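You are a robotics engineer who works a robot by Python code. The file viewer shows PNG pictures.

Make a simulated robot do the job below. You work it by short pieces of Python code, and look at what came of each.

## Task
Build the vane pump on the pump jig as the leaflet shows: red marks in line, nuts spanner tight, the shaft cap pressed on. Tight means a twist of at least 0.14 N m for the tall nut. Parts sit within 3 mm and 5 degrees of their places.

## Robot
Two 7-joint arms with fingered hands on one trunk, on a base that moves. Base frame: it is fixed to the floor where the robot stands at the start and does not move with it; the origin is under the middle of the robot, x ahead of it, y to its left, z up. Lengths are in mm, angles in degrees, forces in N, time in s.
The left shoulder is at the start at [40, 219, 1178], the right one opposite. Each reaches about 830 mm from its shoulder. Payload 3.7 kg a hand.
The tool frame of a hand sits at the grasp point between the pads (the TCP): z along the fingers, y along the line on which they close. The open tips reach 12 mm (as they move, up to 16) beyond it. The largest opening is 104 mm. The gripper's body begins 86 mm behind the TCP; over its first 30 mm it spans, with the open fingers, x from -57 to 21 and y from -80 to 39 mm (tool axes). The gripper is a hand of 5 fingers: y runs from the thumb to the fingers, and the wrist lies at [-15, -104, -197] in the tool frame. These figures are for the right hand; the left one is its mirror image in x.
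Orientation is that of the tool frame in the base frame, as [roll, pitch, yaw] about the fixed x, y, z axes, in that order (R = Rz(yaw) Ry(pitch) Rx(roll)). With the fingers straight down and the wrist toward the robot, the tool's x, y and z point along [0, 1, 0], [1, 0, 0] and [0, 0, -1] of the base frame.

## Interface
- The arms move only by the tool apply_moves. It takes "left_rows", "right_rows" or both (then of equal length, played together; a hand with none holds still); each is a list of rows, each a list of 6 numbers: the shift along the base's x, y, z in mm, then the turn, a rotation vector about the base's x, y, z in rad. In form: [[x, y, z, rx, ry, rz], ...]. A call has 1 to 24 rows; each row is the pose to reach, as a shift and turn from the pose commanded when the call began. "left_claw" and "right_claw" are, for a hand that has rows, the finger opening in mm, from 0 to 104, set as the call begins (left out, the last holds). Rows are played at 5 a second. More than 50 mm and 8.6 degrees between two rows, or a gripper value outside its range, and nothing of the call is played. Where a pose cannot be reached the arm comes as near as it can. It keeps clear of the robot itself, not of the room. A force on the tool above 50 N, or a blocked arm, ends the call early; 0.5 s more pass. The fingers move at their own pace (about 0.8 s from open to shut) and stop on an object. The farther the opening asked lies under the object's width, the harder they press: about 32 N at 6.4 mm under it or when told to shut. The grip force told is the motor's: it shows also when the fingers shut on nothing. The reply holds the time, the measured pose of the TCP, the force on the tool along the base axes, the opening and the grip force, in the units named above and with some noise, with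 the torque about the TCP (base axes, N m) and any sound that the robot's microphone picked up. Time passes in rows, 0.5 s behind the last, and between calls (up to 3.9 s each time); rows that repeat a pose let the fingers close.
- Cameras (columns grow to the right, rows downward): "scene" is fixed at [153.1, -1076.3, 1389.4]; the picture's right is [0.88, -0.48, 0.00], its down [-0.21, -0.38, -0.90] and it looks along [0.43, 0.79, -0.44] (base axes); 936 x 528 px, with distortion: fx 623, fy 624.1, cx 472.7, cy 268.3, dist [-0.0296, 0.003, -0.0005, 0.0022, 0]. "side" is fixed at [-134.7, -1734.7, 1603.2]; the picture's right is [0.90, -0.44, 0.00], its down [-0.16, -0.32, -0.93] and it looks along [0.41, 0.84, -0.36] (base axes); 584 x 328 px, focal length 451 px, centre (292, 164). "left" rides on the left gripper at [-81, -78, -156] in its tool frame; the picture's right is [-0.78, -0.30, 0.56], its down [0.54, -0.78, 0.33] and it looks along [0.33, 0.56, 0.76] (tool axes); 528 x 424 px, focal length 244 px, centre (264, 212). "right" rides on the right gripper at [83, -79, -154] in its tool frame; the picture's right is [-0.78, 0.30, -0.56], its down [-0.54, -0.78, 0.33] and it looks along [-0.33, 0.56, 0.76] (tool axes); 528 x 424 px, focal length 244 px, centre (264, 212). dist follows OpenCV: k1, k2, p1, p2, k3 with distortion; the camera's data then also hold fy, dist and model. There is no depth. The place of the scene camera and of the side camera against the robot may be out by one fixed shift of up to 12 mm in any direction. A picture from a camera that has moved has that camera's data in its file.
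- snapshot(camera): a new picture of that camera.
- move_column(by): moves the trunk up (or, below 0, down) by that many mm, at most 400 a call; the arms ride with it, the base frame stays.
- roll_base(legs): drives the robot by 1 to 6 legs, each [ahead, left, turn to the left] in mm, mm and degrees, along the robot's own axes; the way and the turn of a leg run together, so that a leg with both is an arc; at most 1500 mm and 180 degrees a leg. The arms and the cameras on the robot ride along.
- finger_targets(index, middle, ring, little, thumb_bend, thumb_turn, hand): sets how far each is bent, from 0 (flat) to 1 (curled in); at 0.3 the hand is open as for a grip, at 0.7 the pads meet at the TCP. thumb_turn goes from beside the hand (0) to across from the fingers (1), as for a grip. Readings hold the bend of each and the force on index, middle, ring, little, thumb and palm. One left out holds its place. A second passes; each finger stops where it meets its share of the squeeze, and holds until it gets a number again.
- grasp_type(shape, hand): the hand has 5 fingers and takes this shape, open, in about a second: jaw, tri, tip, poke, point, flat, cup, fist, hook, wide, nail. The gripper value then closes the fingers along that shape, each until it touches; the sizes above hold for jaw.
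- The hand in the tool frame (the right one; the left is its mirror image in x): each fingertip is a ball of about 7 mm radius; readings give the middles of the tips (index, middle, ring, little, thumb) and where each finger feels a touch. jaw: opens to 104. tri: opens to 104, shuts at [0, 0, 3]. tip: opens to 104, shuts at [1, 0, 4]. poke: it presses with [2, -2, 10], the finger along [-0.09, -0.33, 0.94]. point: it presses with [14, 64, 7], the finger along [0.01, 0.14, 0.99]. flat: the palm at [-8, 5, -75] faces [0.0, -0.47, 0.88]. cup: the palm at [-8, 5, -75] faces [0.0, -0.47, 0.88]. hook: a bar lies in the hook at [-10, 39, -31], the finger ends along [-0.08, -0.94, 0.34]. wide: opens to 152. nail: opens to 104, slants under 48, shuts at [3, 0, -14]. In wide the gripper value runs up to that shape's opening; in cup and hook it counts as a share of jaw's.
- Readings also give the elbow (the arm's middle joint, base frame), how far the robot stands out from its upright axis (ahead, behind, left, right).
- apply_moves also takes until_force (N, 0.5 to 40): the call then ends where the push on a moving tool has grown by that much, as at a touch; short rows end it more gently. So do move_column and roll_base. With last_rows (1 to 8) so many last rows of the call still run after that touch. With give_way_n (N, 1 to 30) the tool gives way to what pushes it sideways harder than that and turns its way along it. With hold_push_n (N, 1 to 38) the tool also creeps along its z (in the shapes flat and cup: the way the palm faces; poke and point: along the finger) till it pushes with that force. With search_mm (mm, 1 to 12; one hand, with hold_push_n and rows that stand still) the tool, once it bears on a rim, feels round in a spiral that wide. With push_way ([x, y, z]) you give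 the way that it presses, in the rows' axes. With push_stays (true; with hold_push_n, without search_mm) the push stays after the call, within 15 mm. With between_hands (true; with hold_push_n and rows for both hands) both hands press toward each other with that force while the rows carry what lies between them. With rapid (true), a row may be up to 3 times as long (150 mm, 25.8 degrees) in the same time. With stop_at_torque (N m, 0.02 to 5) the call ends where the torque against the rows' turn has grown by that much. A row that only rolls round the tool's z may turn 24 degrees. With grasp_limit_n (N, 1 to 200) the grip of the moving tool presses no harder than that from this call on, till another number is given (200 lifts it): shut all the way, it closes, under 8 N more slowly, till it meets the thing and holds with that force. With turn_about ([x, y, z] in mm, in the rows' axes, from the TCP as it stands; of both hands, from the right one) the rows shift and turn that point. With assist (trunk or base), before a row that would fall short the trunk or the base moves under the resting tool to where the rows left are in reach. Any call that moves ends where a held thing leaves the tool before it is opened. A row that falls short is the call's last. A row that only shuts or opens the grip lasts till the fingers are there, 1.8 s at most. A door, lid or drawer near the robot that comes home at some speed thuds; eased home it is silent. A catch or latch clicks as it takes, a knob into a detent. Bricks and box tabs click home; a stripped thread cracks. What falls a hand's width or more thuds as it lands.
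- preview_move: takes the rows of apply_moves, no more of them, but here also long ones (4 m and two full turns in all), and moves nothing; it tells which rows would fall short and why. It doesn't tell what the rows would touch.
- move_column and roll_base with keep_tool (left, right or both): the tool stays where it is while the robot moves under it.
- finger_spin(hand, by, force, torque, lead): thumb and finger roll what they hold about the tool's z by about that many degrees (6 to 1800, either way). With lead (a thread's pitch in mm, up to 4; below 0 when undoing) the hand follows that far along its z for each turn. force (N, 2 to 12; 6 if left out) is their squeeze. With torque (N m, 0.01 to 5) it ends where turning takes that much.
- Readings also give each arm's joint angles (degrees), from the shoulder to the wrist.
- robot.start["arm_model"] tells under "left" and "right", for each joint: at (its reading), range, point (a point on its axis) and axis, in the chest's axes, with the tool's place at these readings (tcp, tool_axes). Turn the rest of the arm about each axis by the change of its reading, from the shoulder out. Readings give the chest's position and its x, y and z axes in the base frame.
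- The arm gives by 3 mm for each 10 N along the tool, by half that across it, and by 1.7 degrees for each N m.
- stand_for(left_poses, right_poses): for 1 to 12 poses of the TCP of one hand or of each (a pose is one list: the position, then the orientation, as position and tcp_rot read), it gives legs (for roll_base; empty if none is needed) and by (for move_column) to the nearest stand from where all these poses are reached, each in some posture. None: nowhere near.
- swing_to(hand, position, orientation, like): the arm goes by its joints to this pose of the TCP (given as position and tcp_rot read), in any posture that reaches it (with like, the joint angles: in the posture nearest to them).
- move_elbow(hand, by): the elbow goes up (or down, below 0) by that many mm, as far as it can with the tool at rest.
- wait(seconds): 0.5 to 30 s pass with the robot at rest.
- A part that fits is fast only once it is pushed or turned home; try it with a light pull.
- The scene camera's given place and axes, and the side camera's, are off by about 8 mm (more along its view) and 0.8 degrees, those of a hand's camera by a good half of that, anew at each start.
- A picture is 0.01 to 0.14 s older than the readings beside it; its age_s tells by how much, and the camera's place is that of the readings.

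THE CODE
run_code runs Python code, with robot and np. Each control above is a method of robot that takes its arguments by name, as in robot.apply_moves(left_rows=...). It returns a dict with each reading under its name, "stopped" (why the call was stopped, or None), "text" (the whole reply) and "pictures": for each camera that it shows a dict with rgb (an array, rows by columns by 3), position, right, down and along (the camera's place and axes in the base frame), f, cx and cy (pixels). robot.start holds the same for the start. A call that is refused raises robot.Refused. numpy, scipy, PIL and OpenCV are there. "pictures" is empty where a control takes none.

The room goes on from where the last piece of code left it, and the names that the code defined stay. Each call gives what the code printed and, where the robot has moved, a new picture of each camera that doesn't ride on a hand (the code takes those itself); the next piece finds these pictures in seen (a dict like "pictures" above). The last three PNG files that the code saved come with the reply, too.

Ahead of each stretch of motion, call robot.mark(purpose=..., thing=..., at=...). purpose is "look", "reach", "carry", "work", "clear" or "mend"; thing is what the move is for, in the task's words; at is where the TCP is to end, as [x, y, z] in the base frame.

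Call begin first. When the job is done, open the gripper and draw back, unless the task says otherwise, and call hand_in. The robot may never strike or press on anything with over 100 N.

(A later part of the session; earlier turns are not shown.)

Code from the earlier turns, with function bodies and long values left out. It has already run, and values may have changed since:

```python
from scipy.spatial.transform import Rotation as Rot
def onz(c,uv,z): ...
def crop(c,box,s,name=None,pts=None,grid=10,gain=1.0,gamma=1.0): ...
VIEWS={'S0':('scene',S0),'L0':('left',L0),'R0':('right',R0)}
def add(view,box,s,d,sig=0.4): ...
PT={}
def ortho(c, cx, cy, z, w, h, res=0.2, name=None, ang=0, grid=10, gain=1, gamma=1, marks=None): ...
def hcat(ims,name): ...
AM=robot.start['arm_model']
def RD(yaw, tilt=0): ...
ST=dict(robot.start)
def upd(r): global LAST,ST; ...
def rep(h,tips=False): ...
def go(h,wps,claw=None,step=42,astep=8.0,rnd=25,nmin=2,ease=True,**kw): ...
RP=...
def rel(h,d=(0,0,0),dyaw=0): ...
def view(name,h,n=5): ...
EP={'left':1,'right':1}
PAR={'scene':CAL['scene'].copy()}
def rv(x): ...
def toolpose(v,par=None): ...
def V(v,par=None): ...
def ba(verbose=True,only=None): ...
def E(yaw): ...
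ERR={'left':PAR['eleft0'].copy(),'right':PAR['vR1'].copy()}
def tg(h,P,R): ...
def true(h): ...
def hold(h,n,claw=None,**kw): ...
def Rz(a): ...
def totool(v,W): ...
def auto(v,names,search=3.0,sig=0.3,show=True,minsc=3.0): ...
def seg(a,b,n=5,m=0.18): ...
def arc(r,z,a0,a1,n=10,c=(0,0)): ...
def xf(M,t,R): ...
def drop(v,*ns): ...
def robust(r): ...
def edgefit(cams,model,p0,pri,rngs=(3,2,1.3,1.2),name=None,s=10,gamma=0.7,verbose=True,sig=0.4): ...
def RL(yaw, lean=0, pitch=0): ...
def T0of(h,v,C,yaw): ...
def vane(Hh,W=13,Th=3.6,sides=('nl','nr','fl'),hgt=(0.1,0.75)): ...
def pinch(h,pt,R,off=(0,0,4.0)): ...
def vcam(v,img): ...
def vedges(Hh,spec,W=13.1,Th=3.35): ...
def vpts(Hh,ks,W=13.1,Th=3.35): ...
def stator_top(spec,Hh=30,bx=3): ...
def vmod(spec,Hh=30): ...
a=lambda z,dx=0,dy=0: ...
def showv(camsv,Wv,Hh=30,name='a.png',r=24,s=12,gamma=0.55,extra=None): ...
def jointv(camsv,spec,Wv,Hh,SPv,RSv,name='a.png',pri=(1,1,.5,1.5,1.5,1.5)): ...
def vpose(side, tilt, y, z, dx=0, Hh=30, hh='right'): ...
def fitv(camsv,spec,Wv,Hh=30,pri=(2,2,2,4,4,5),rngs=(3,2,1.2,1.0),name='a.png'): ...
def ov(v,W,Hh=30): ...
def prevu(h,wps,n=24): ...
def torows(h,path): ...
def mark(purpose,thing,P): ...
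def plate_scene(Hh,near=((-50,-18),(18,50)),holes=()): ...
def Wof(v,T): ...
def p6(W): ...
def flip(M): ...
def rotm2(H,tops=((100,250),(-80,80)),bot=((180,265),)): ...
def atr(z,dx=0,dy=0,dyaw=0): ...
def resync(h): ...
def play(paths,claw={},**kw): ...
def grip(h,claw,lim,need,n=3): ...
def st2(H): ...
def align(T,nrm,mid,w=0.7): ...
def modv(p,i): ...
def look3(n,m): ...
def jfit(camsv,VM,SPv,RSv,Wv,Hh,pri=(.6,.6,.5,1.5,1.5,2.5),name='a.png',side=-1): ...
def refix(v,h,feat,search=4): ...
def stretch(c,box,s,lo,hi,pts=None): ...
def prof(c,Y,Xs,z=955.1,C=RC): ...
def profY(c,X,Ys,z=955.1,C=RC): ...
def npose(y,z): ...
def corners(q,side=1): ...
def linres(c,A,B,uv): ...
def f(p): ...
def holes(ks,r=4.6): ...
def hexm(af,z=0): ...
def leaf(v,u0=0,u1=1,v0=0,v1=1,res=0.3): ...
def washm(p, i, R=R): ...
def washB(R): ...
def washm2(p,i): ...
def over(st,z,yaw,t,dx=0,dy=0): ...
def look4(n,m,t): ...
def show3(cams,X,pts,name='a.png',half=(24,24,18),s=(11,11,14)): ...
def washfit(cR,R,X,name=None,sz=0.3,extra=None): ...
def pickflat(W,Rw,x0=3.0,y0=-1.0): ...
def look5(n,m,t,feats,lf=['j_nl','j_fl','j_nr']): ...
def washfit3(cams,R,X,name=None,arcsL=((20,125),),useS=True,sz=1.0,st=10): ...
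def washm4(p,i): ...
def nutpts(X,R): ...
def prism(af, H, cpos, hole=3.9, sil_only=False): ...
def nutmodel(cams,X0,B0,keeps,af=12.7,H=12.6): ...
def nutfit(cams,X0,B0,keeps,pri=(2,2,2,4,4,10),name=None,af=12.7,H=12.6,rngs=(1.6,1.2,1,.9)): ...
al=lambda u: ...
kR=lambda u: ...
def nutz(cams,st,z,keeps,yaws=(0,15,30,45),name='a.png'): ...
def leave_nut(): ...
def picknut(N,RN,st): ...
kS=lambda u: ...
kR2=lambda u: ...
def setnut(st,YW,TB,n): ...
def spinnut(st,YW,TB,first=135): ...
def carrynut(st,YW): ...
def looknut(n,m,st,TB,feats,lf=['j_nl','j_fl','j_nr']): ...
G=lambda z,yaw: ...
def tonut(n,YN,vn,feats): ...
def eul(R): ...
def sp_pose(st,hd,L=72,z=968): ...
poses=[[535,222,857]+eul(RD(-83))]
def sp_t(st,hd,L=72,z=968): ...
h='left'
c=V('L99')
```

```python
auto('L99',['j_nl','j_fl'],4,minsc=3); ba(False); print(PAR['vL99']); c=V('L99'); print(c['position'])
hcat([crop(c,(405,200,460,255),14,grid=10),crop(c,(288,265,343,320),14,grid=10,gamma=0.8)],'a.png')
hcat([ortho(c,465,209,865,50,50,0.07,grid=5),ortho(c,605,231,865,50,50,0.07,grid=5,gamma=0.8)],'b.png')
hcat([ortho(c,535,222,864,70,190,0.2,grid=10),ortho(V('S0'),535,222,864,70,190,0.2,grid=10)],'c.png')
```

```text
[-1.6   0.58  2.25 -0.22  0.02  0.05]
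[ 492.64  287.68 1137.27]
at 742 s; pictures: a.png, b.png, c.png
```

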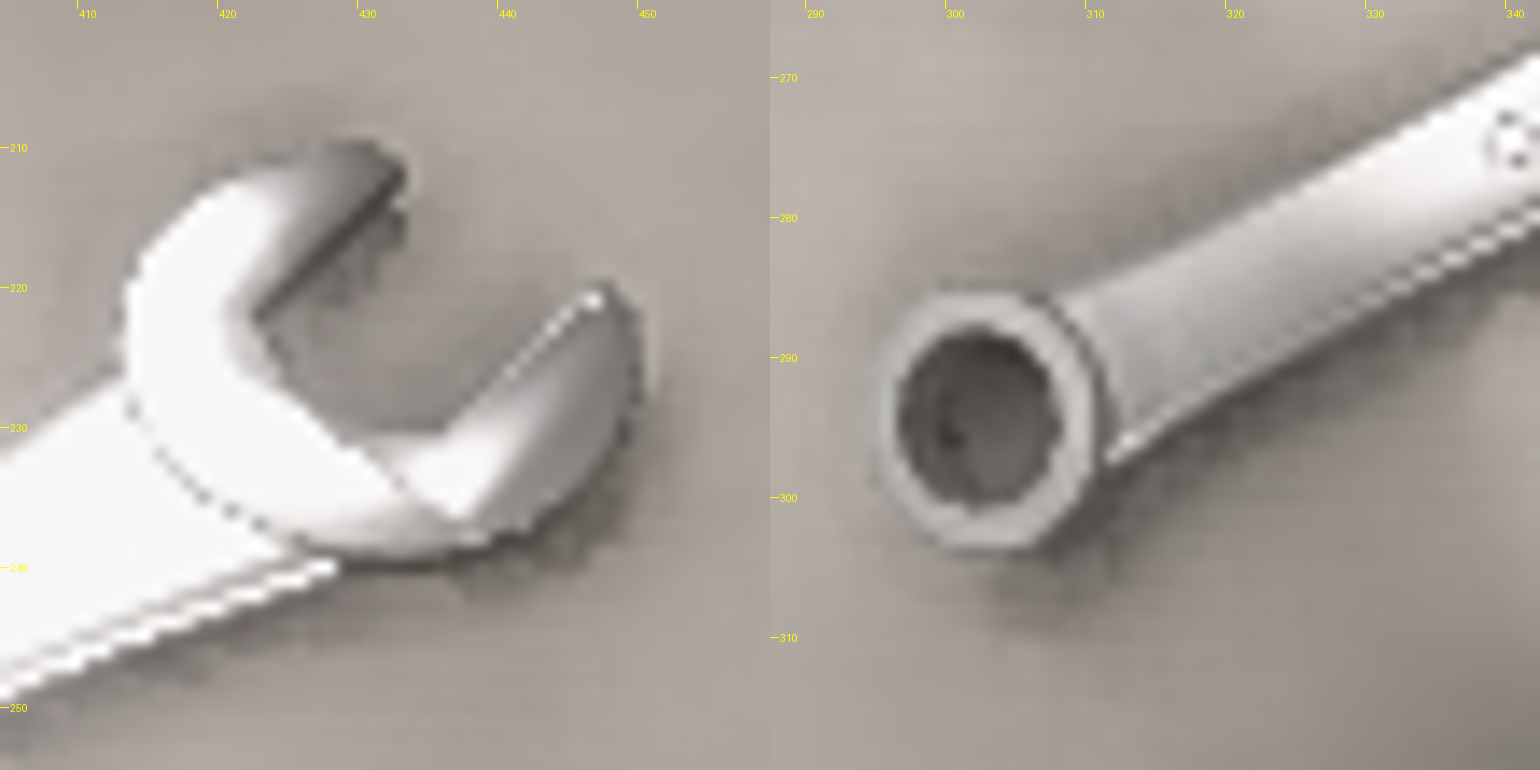

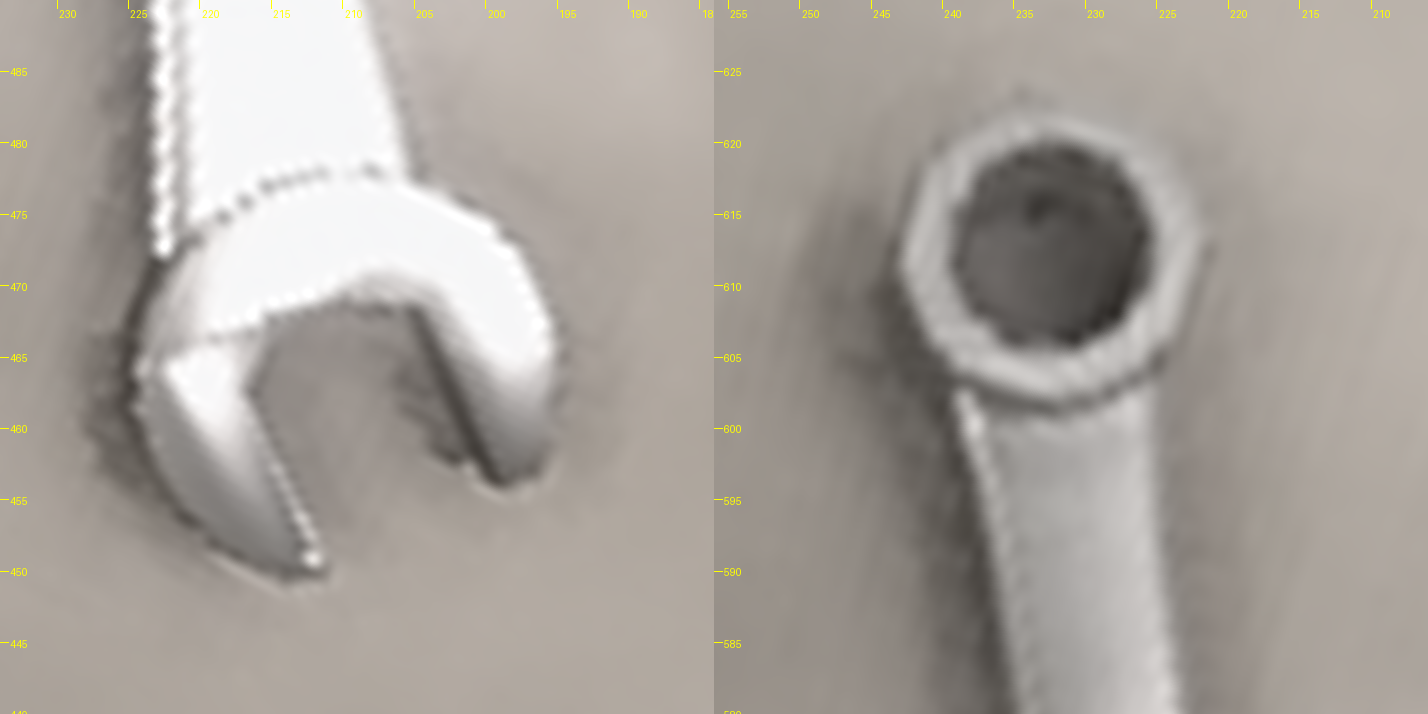

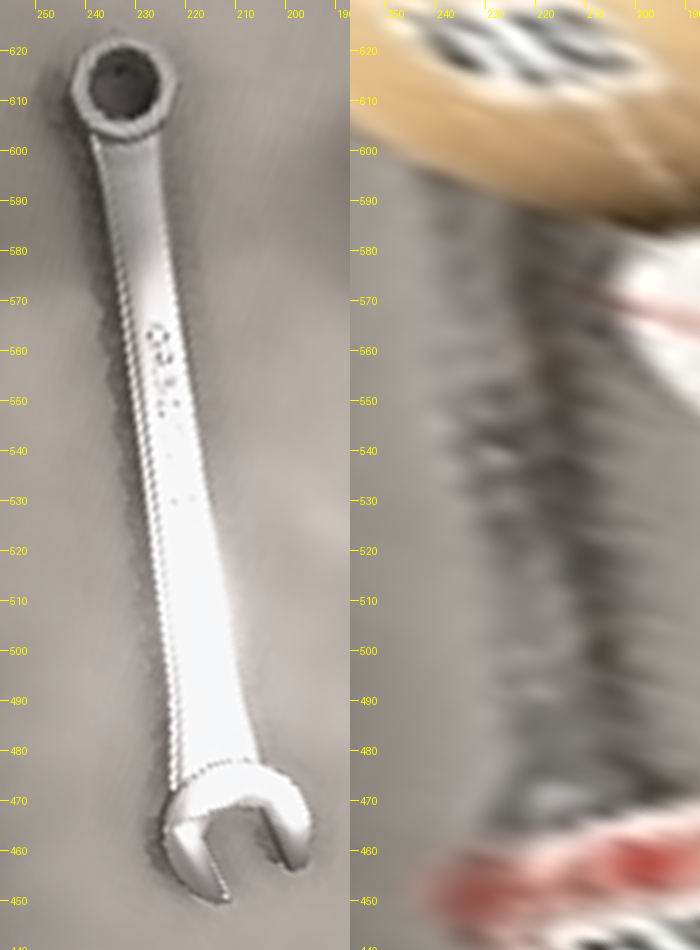

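```python
SP0=dict(head=np.array([461.7,208.9]),ring=np.array([611,233.1]),yaw=9.0)
mark('reach','spanner',(532,221.5,855))
r=upd(robot.roll_base(legs=[[-28,48,0]],keep_tool='both')); rep('left',True); rep('right'); print(ST['robot x, y, heading'],ST['chest position'])
for hh in ['left','right']: resync(hh)
view('L100','left',10); auto('L100',['j_nl','j_fl'],4,minsc=3); view('R103','right',10); auto('R103',['j_nl','j_nr','j_fr'],5,minsc=5.5); ba(False); print(PAR['vL100'],PAR['vR103'])
hcat([ortho(V('L99'),535,222,864,70,190,0.2,grid=10),ortho(V('L100'),535,222,864,70,190,0.2,grid=10)],'c.png')
```

```text
left t 743.3 P [585.3 224.1 985.3] yaw -83.2 z [ 0. -0. -1.] F [-0.2, -0.1, 0.2] T [-0.01, -0.02, 0.0] w 31.0 ff [0.1, 0.1, 0.0, 0.1, 0.1, 0.0] q [94.8, 70.3, -110.1, 46.0, 137.0, -92.9, -111.3] stop None
  tips [[-2.5, 22.3, -13.2], [9.7, -3.6, -47.1], [24.9, -7.3, -54.3], [36.4, -7.2, -61.7], [-2.1, -23.2, -15.4]] bend [0.7, 0.93, 0.95, 0.96, 0.5, 1.0]
right t 743.3 P [ 574.6 -534.4 1019.3] yaw 99.8 z [-0. -0. -1.] F [0.8, -0.1, 0.4] T [0.01, 0.01, -0.03] w 19.7 ff [0.1, 0.0, 0.0, 0.0, 0.1, 0.1] q [89.7, 62.1, -91.5, 104.0, 122.4, -69.8, -64.2] stop None
[168.7, -328.3, 0.0] [171.7, -325.7, 1226.6]
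[-1.5   0.37  1.85 -0.05  0.21  0.15] [-1.91  0.26 -1.66  0.44 -0.94 -1.59]
at 743 s; pictures: scene, side, f.png, c.png
```

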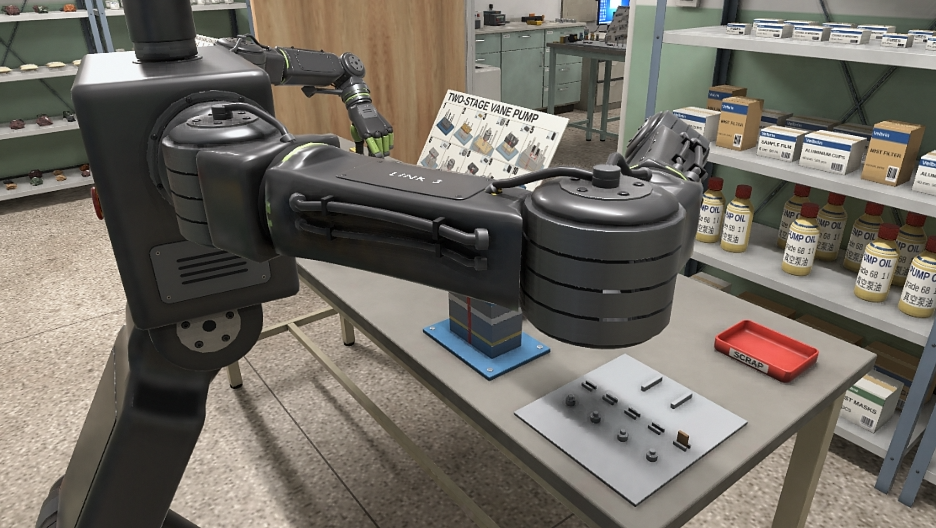

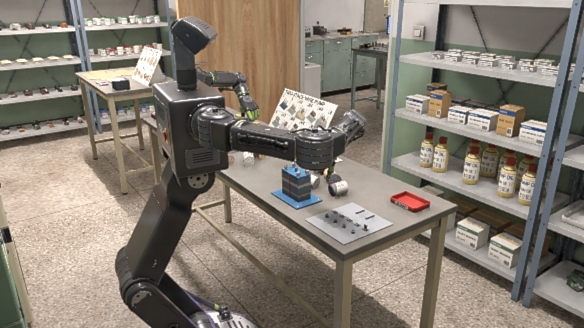

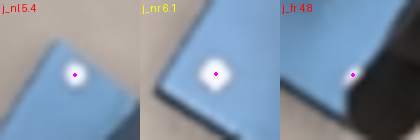

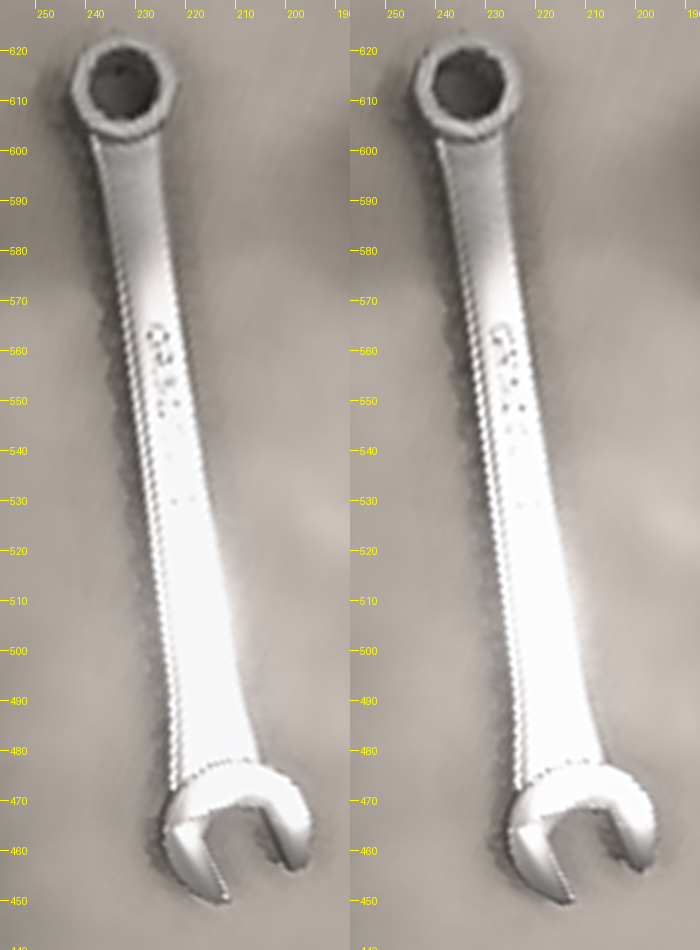

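```python
h='left'; ERR['left']=PAR['vL100'].copy(); ERR['right']=PAR['vR103'].copy()
GP=np.array([532.5,222.2]); RS=RD(-81)
go(h,[pinch(h,(GP[0]+4,GP[1],925),RS,(-3,-1,0)),pinch(h,(*GP,880),RS,(-3,-1,0))],claw=24,step=34); rep(h,True)
view('L101','left',10); PAR['vL101']=ERR[h].copy(); c=V('L101'); P,R=toolpose('L101'); print(P,c['position'])
crop(c,(180,100,500,380),3.4,'a.png',grid=20,gamma=0.9)
ortho(c,505,218,865,70,130,0.14,'b.png',grid=10,marks=[(*GP,0),(*SP0['head'],7.4)])
```

```text
left t 745.4 P [535.2 219.9 883. ] yaw -81.0 z [ 0. -0. -1.] F [0.2, 0.3, -0.9] T [0.0, 0.01, -0.03] w 25.0 ff [0.1, 0.1, 0.0, 0.0, 0.0, 0.0] q [79.6, 76.4, -109.8, 54.8, 142.5, -78.7, -118.0] stop None
  tips [[-2.3, 19.1, -14.1], [8.5, -4.4, -47.4], [24.9, -7.3, -54.3], [36.4, -7.2, -61.7], [-1.8, -19.5, -15.4]] bend [0.71, 0.93, 0.95, 0.96, 0.5, 1.0]
[535.62 221.68 880.  ] [ 441.57  283.4  1032.21]
at 745 s; pictures: scene, side, a.png, b.png
```

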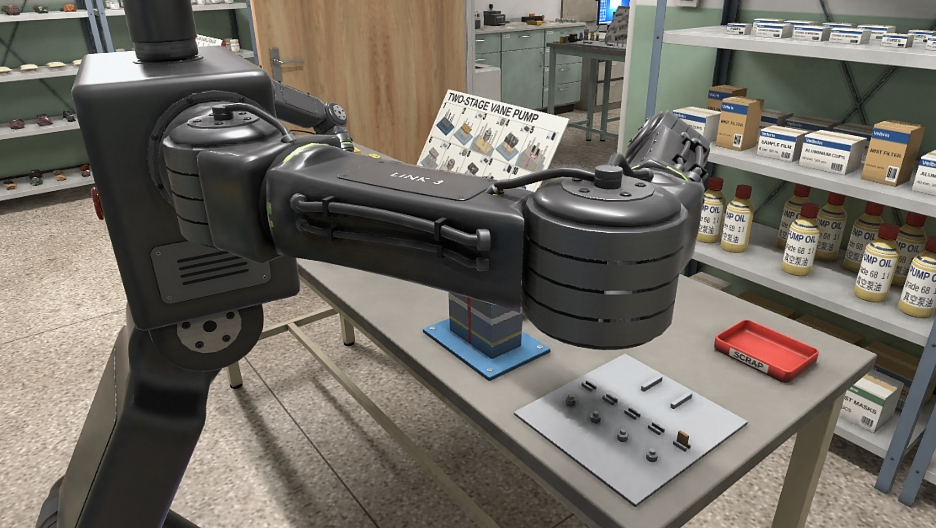

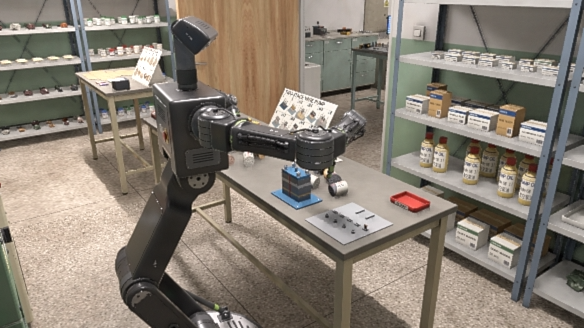

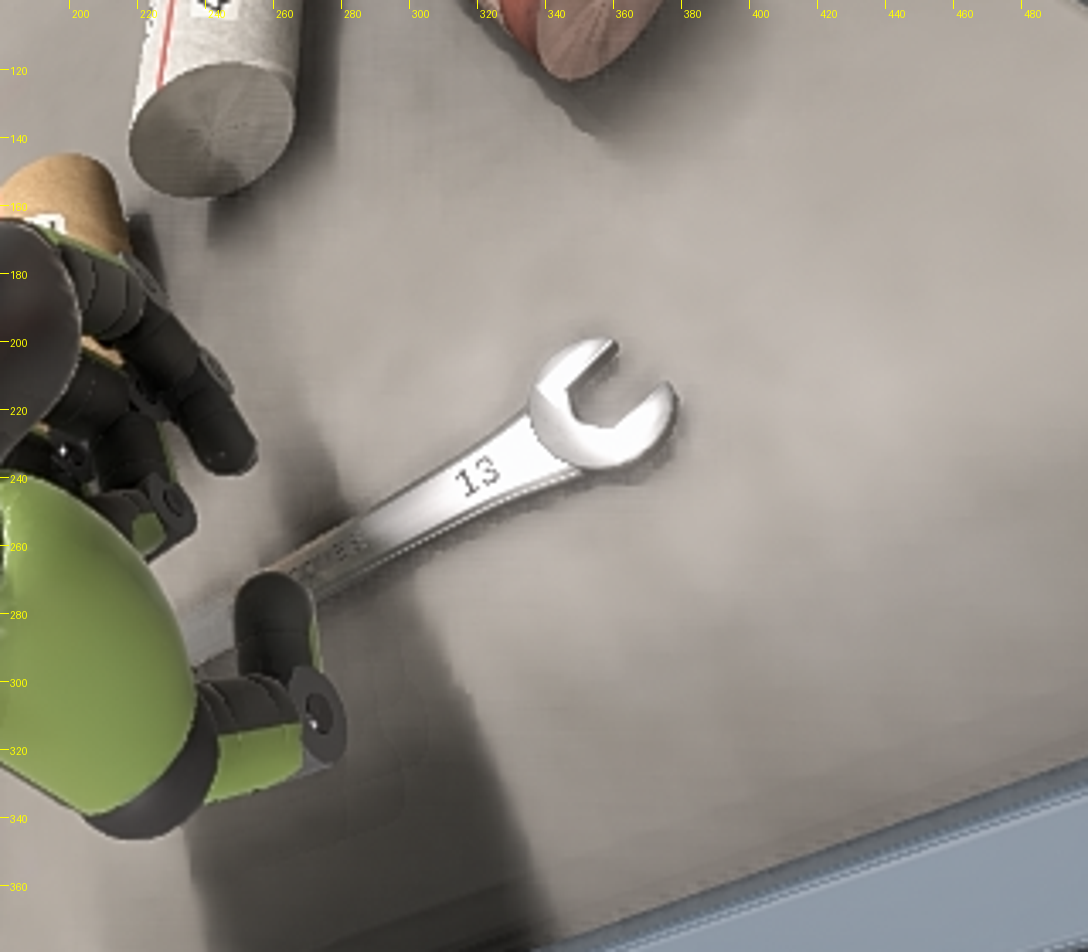

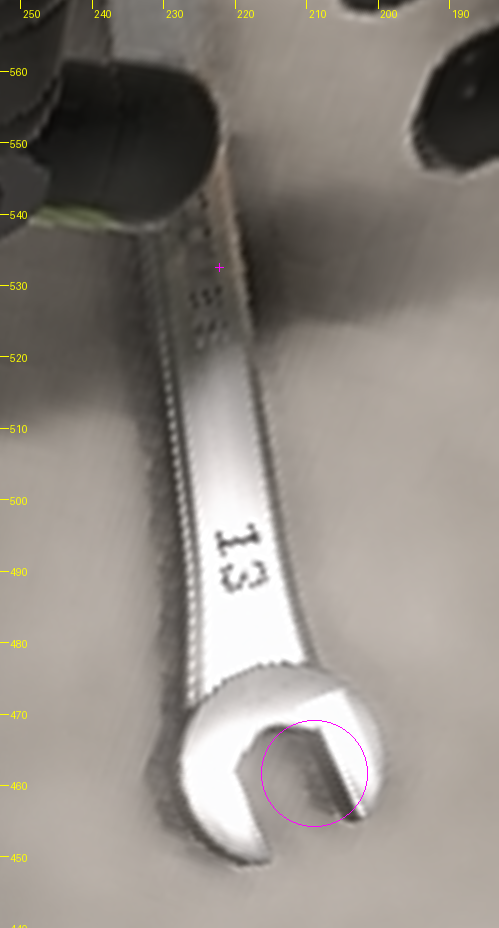

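```python
hcat([crop(V('L99'),(408,202,456,246),12,grid=10),crop(V('L100'),(408,200,456,244),12,grid=10),crop(V('L101'),(330,194,384,242),11,grid=10)],'a.png')
```

```text
at 745 s; pictures: a.png
```

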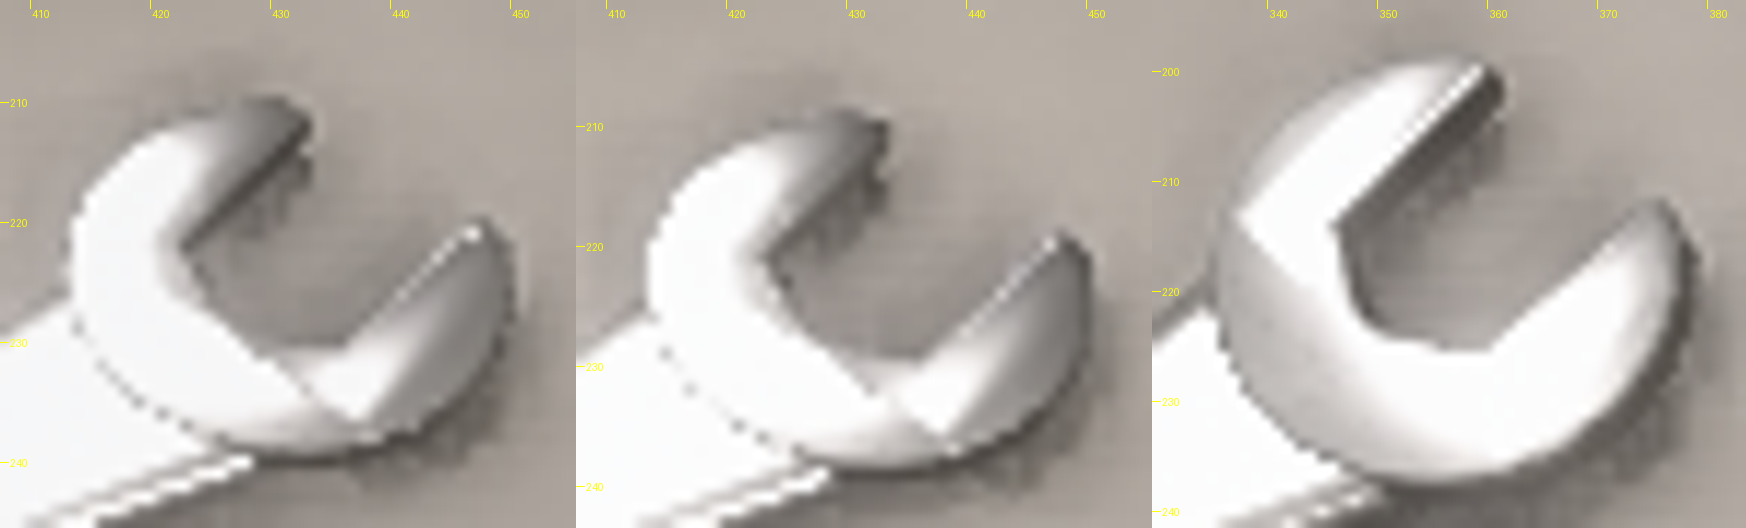

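```python
add('L99',(408,202),12,{'sp_a':(177,246),'sp_b':(346,347),'sp_c':(478,218)},0.5)
add('L100',(408,200),12,{'sp_a':(183,256),'sp_b':(341,360),'sp_c':(482,233)},0.5)
add('L101',(330,194),11,{'sp_a':(184,225),'sp_b':(338,352),'sp_c':(500,200)},0.5)
EP['left']+=0
ba(False); print(PAR['vL99'],PAR['vL100'],PAR['vL101']); print([PT[k] for k in ['sp_a','sp_b','sp_c']]); c=V('L101'); print(toolpose('L101')[0], RP['L101'][0], c['position'],VIEWS['L101'][1]['position'])
hcat([ortho(c,505,218,865.5,70,130,0.14,grid=10,marks=[(*GP,0),(*SP0['head'],7.4)]),ortho(c,463,211,865.8,44,44,0.05,grid=5)],'b.png')
```

```text
[-1.52  0.85  2.28 -0.23  0.    0.04] [-1.42 -0.21  2.46  0.01  0.19  0.15] [-1.84 -1.38  4.1  -0.11  0.25  0.14]
[array([468.27, 203.66, 861.01]), array([462.21, 216.14, 861.19]), array([449.59, 210.77, 861.84])]
[535.28 219.94 882.25] [535.2 219.9 883. ] [ 441.35  281.79 1034.49] [ 443.6  283.7 1039.4]
at 745 s; pictures: b.png
```

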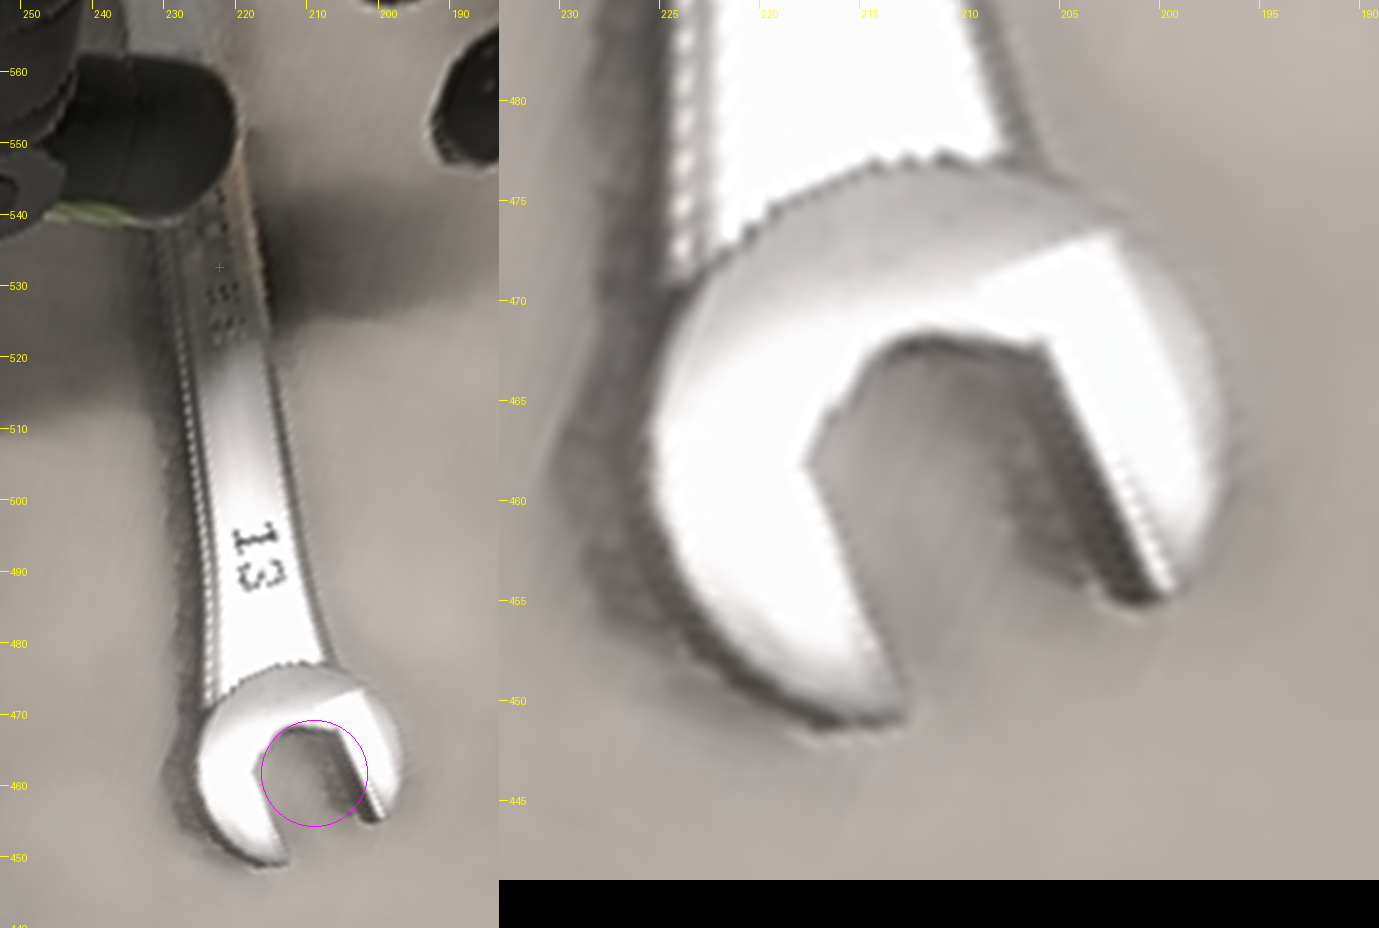

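```python
ERR[h]=PAR['vL101'].copy()
go(h,[pinch(h,(*GP,857.5),RS,(-3,-1,0))],step=10,until_force=3); rep(h)
hold(h,6,hold_push_n=3); rep(h,True); print(true(h)[0])
view('L102','left',10); PAR['vL102']=ERR[h].copy(); c=V('L102')
crop(c,(200,160,400,350),5,'a.png',grid=20,gamma=0.8)
```

```text
left t 746.9 P [535.9 222.1 857.9] yaw -81.0 z [ 0.  0. -1.] F [-0.1, 0.2, -0.6] T [0.02, -0.01, 0.01] w 25.0 ff [0.0, 0.0, 0.0, 0.0, 0.1, 0.0] q [79.0, 73.5, -115.8, 51.3, 147.9, -76.5, -122.3] stop None
left t 748.4 P [536.4 221.3 852.4] yaw -81.0 z [ 0.  0. -1.] F [0.2, -1.0, 1.8] T [-0.01, 0.03, 0.0] w 25.6 ff [2.1, 0.1, 0.0, 0.0, 0.0, 0.1] q [77.6, 72.8, -115.5, 50.2, 148.9, -76.3, -123.3] stop None
  tips [[-2.0, 19.1, -13.4], [8.5, -4.4, -47.4], [24.9, -7.3, -54.3], [36.4, -7.2, -61.7], [-1.8, -19.5, -15.4]] bend [0.71, 0.93, 0.95, 0.96, 0.5, 1.0]
[535.62 221.68 852.54]
at 748 s; pictures: scene, side, a.png
```

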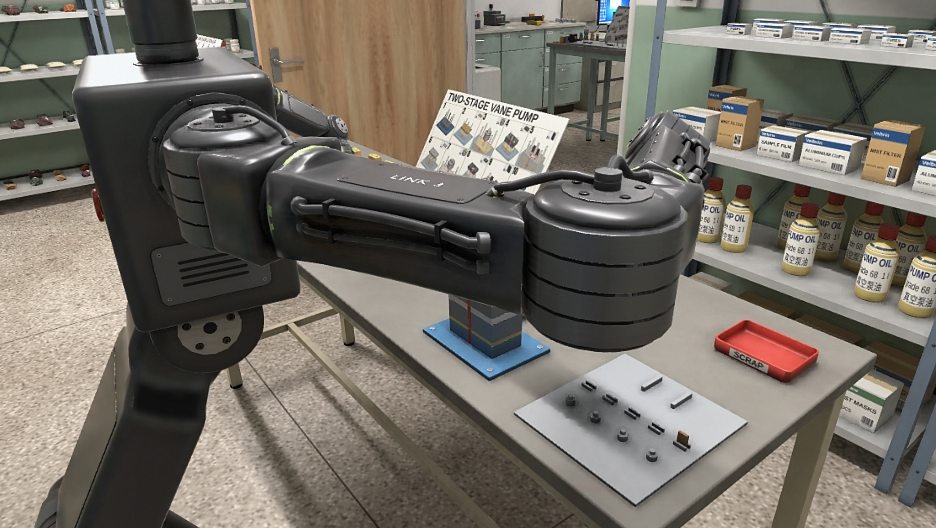

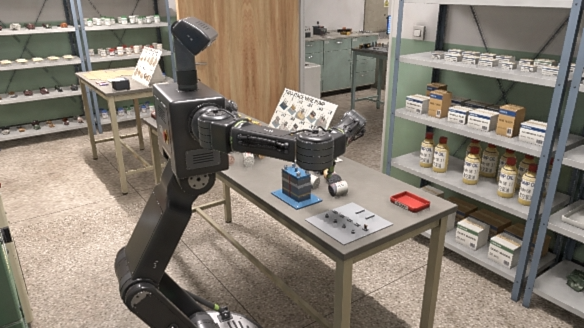

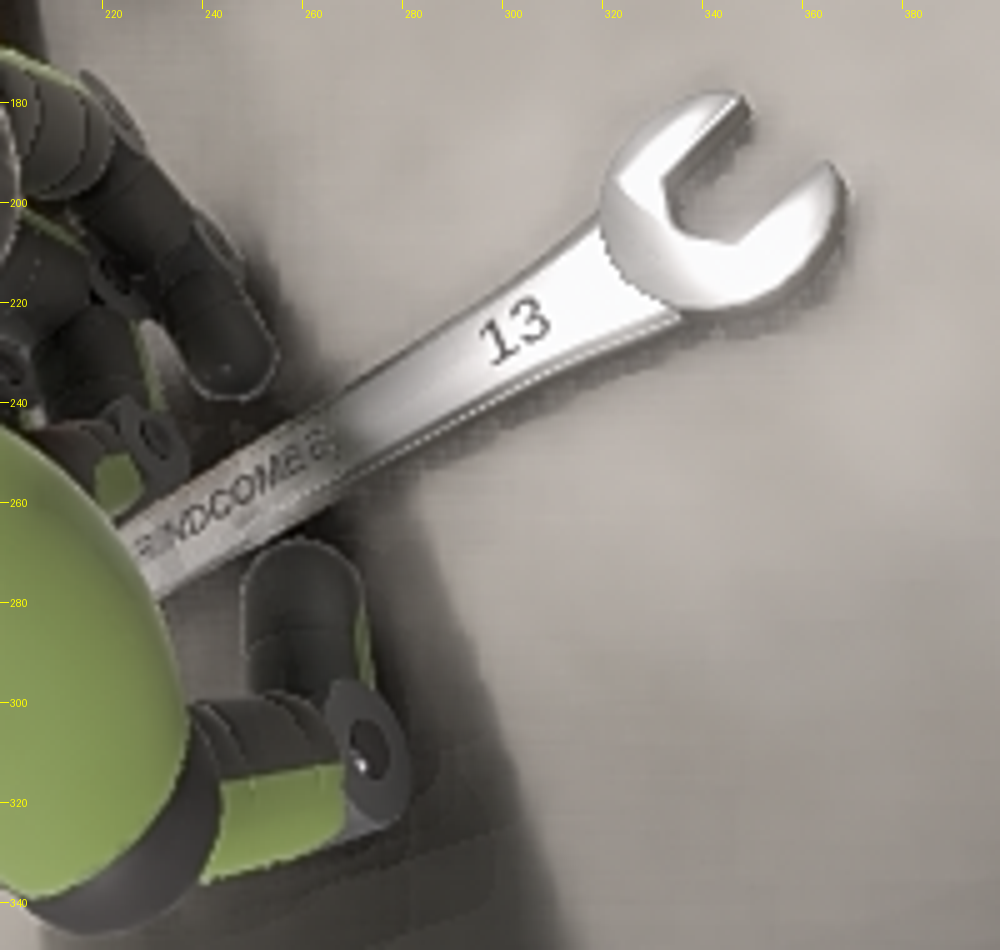

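```python
hold(h,5,claw=0,grasp_limit_n=5,hold_push_n=3); rep(h,True)
hold(h,2,claw=0,grasp_limit_n=16); rep(h,True)
view('L103','left',8); PAR['vL103']=ERR[h].copy()
if ST['left_finger forces'][4]>6 and ST['left_width']>3:
    mark('carry','spanner',(600,-250,968))
    go(h,[rel(h,(0,0,24))],step=8,ease=False); rep(h,True)
view('L104','left',10); PAR['vL104']=ERR[h].copy()
hcat([crop(V('L103'),(210,160,390,320),5,grid=20,gamma=0.8),crop(V('L104'),(210,160,390,320),5,grid=20,gamma=0.8)],'a.png')
```

```text
left t 750.4 P [536.1 221.  852.7] yaw -81.0 z [ 0.  0. -1.] F [1.0, 0.1, 4.6] T [0.0, 0.01, -0.01] w 8.9 ff [5.6, 0.0, 0.0, 0.0, 4.7, 0.0] q [77.8, 72.9, -115.5, 50.5, 148.6, -76.2, -123.1] stop None
  tips [[-4.3, 10.4, -14.6], [8.7, -3.5, -55.9], [24.8, -6.4, -62.3], [35.7, -7.4, -68.0], [-2.6, -12.9, -15.6]] bend [0.74, 0.99, 1.0, 1.0, 0.5, 1.0]
left t 751.0 P [536.  220.9 852.9] yaw -81.0 z [ 0.  0. -1.] F [0.3, 0.2, 3.5] T [0.02, 0.0, -0.01] w 8.3 ff [5.3, 0.0, 0.1, 0.0, 4.7, 0.0] q [77.8, 72.9, -115.5, 50.6, 148.6, -76.2, -123.0] stop None
  tips [[-3.5, 10.0, -13.9], [9.2, -2.5, -54.5], [24.4, -5.2, -61.2], [37.3, -7.1, -66.9], [-2.6, -12.9, -15.6]] bend [0.74, 0.97, 0.99, 1.0, 0.5, 1.0]
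at 751 s; pictures: scene, side, a.png
```

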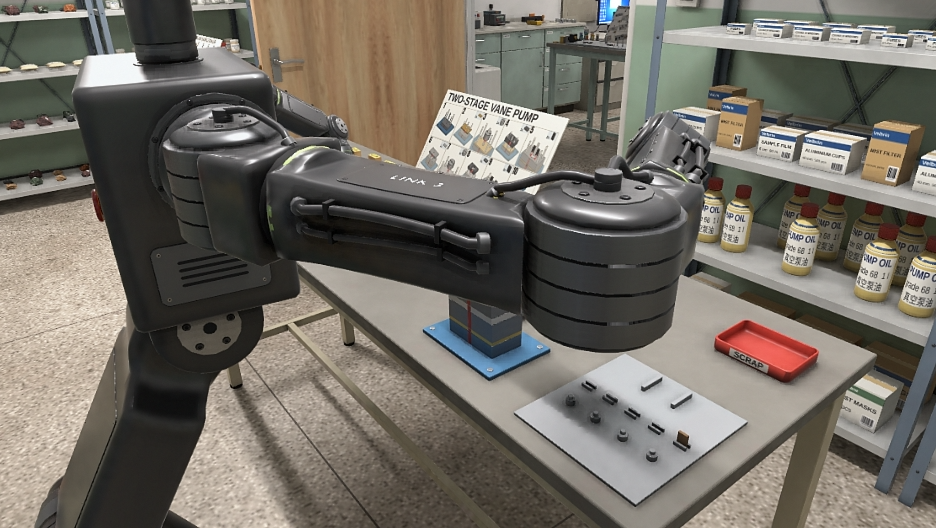

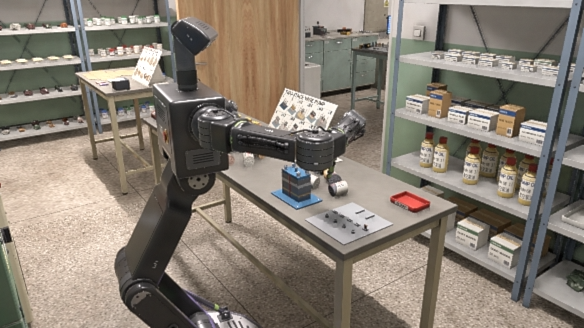

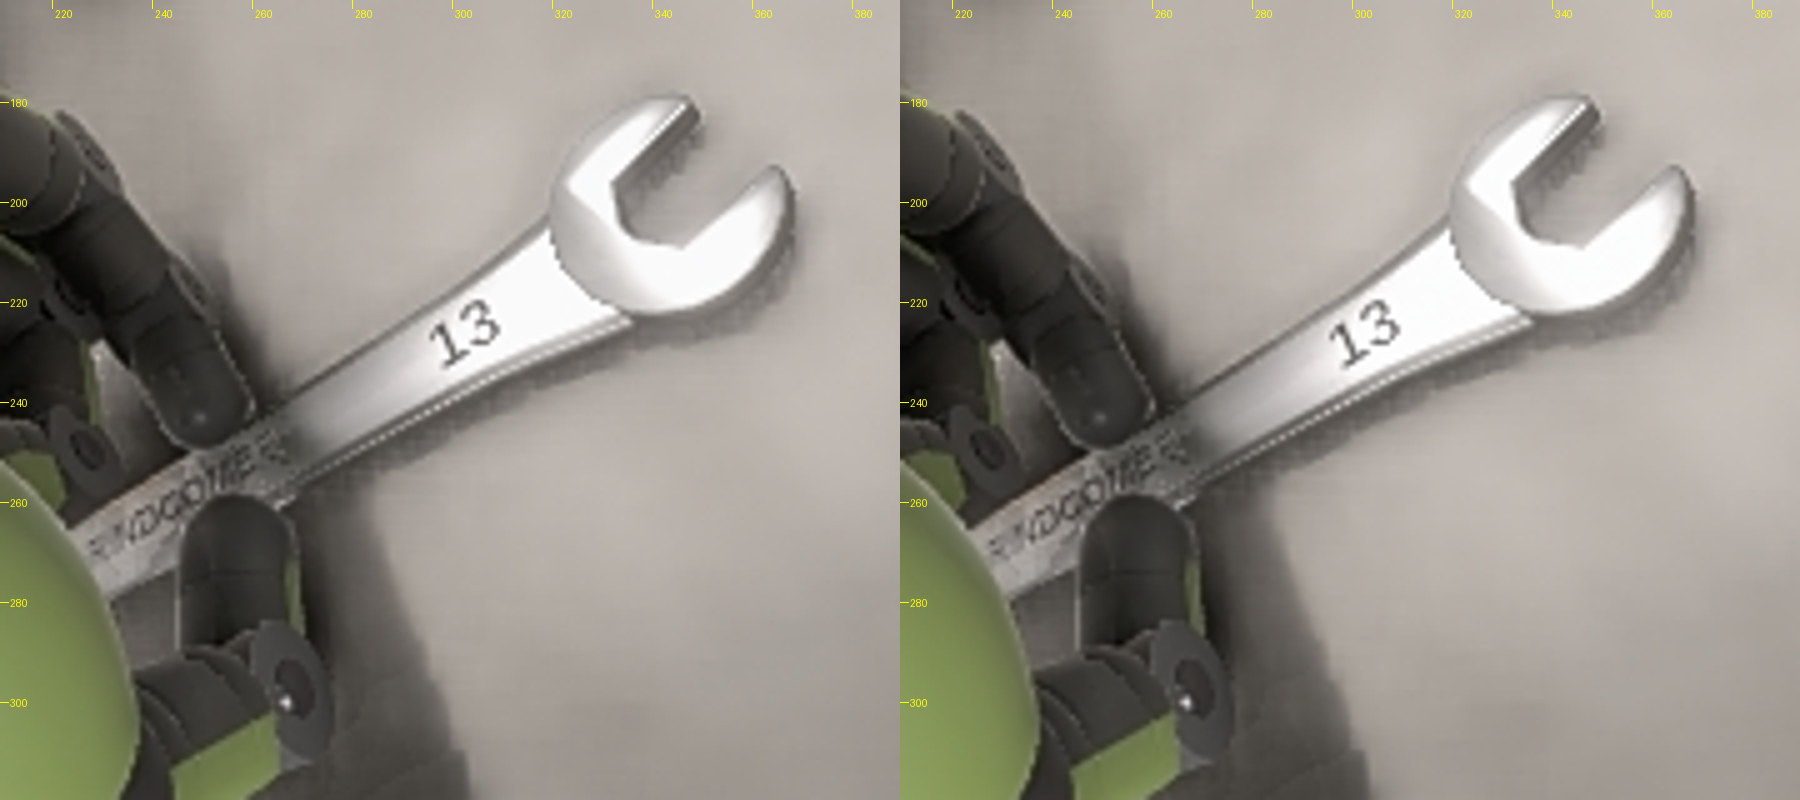

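```python
mark('carry','spanner',(600,-250,968))
go(h,[rel(h,(0,0,24))],step=8,ease=False); rep(h,True); print(ST['left_finger_force'])
view('L104','left',10); PAR['vL104']=ERR[h].copy()
hcat([crop(V('L103'),(210,160,390,320),5,grid=20,gamma=0.8),crop(V('L104'),(210,160,390,320),5,grid=20,gamma=0.8)],'a.png')
```

```text
left t 752.1 P [535.9 222.5 876.1] yaw -81.0 z [ 0.  0. -1.] F [0.9, -0.1, -0.1] T [-0.03, 0.01, 0.0] w 5.9 ff [8.2, 0.0, 0.1, 0.1, 8.2, 0.0] q [81.6, 75.6, -114.3, 54.0, 144.7, -77.8, -119.5] stop None
  tips [[-3.9, 8.1, -14.4], [8.5, -3.7, -54.3], [24.4, -5.2, -61.2], [36.4, -8.7, -67.1], [-3.2, -13.5, -14.8]] bend [0.75, 0.97, 0.99, 1.0, 0.5, 1.0]
11.4
at 752 s; pictures: scene, side, a.png
```

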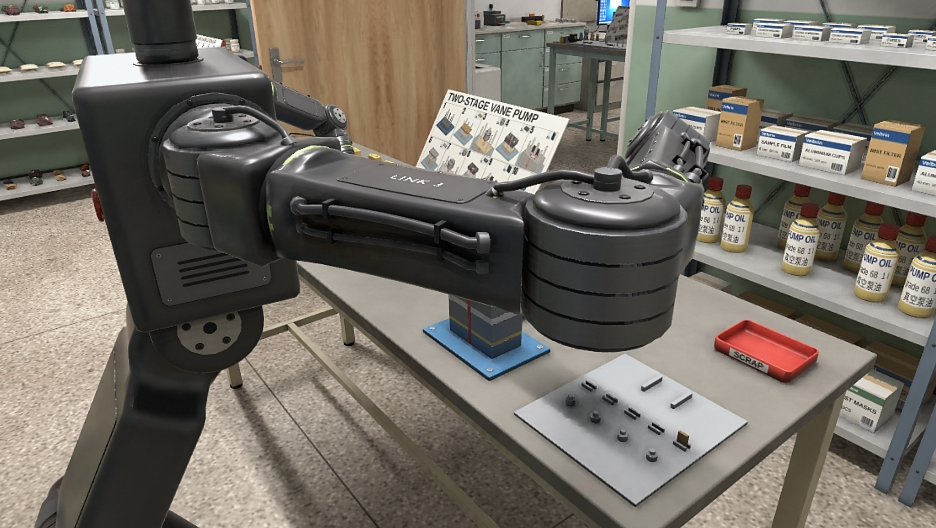

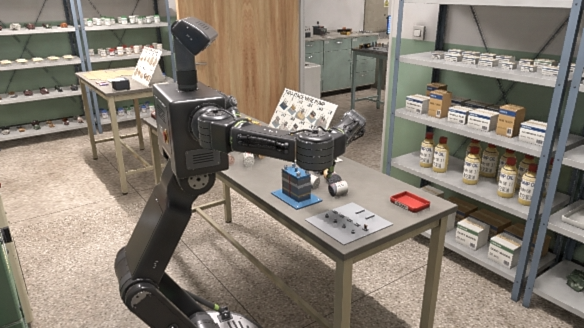

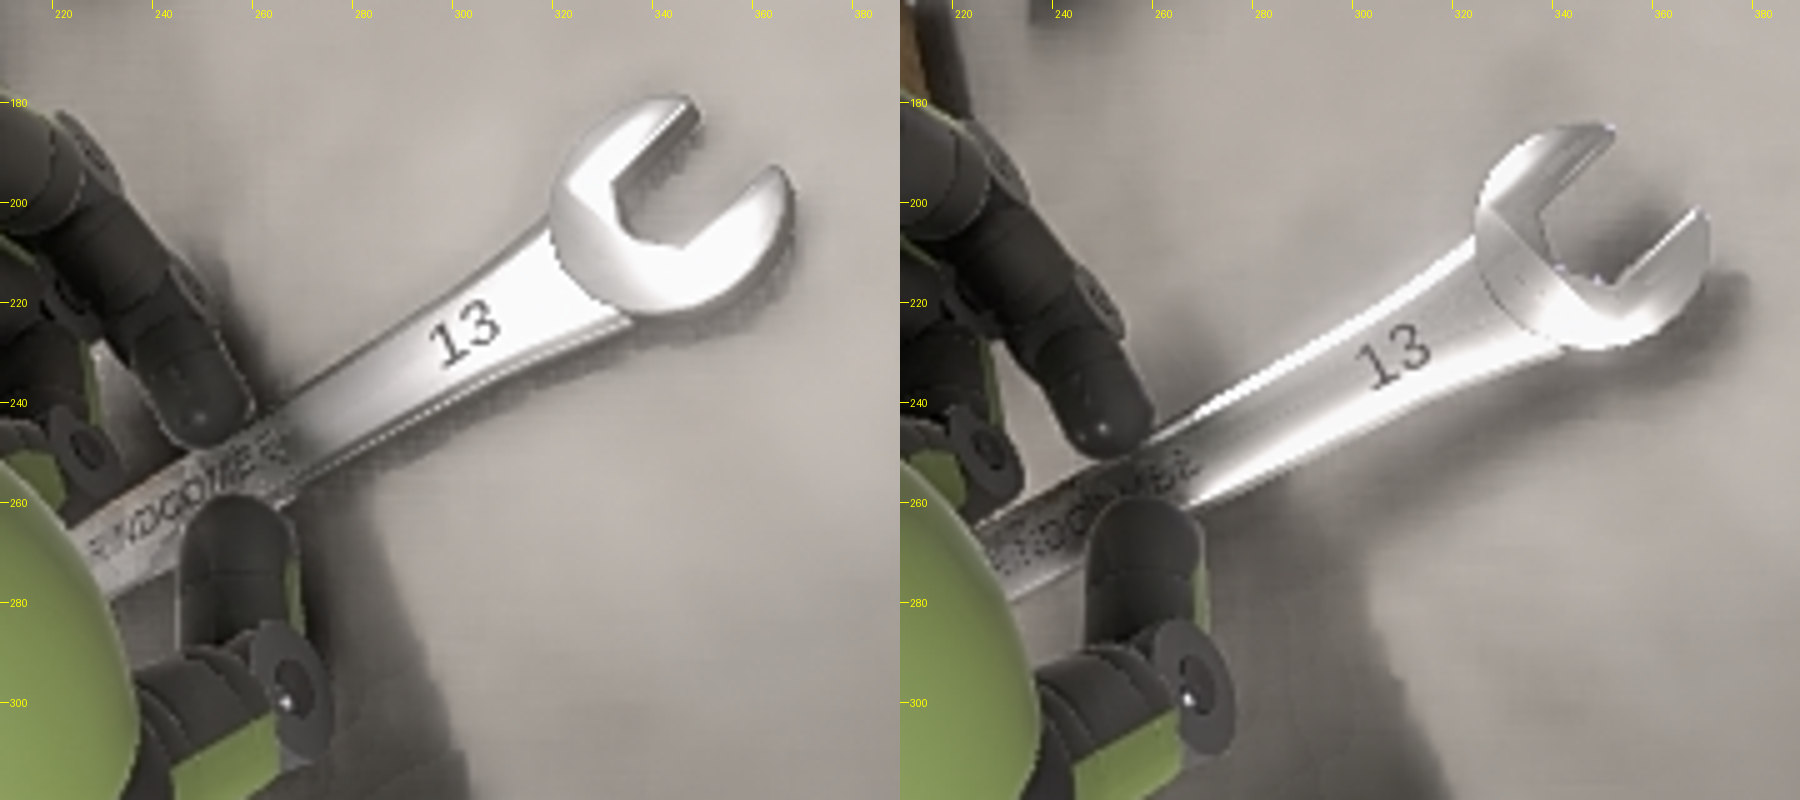

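```python
def spmodel():
    A=[seg((-9,6.85,0),(3.7,6.85,0),7,.08),seg((-9,-6.85,0),(3.7,-6.85,0),7,.08),seg((3.7,6.85,0),(6.8,1.5,0),3,.25),seg((3.7,-6.85,0),(6.8,-1.5,0),3,.25),
       arc(14.3,0,-135,-55,9,(1.6,0)),arc(14.3,0,-40,10,6,(1.6,0)),arc(14.3,-2.5,30,135,11,(1.6,0))]
    S=[]
    for sg,z in [(1,-3),(-1,-1)]:
        s=np.array([17,22,28,34,40,46,52,58,63.]); w=np.interp(s,[12,25,45,70],[9.0,7.4,6.2,5.8])*sg
        p=np.stack([s,w,0*s+z],1); t=np.gradient(p,axis=0); t/=np.linalg.norm(t,axis=1)[:,None]
        S.append(xf(np.hstack([p,t]),np.array([1.6,0,0]),Rz(-15)))
    return np.vstack(A+S)
SPM=spmodel()
def spm(p,M): return xf(M,np.array(p[:3]),Rz(p[5])@rv([p[3],p[4],0]))
c=V('L103'); P,R=toolpose('L103'); ztop=P[2]+6+5.0
a_=onz(c,(331.5,195.5),ztop); b_=onz(c,(345.7,209),ztop); O=(a_+b_)/2-3.7*E(23.5)[0]; print(O,np.linalg.norm(a_-b_))
p103=edgefit([c],lambda p,i:spm(p,SPM),[*O,0,0,23.5],[2,2,.01,.01,.01,4],name='a.png',s=9,rngs=(2.5,1.8,1.4))
print(totool('L103',(p103[:3],Rz(p103[5])))[0])
```

```text
[462.02 208.98 863.88] 13.738311753704298
edgefit [462.   209.25 863.88   0.     0.    23.13] 
   sd [0.08 0.07 0.01 0.01 0.01 0.17] rms px 0.47
[-74.66   0.77 -11.  ]
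at 752 s; pictures: a.png
```

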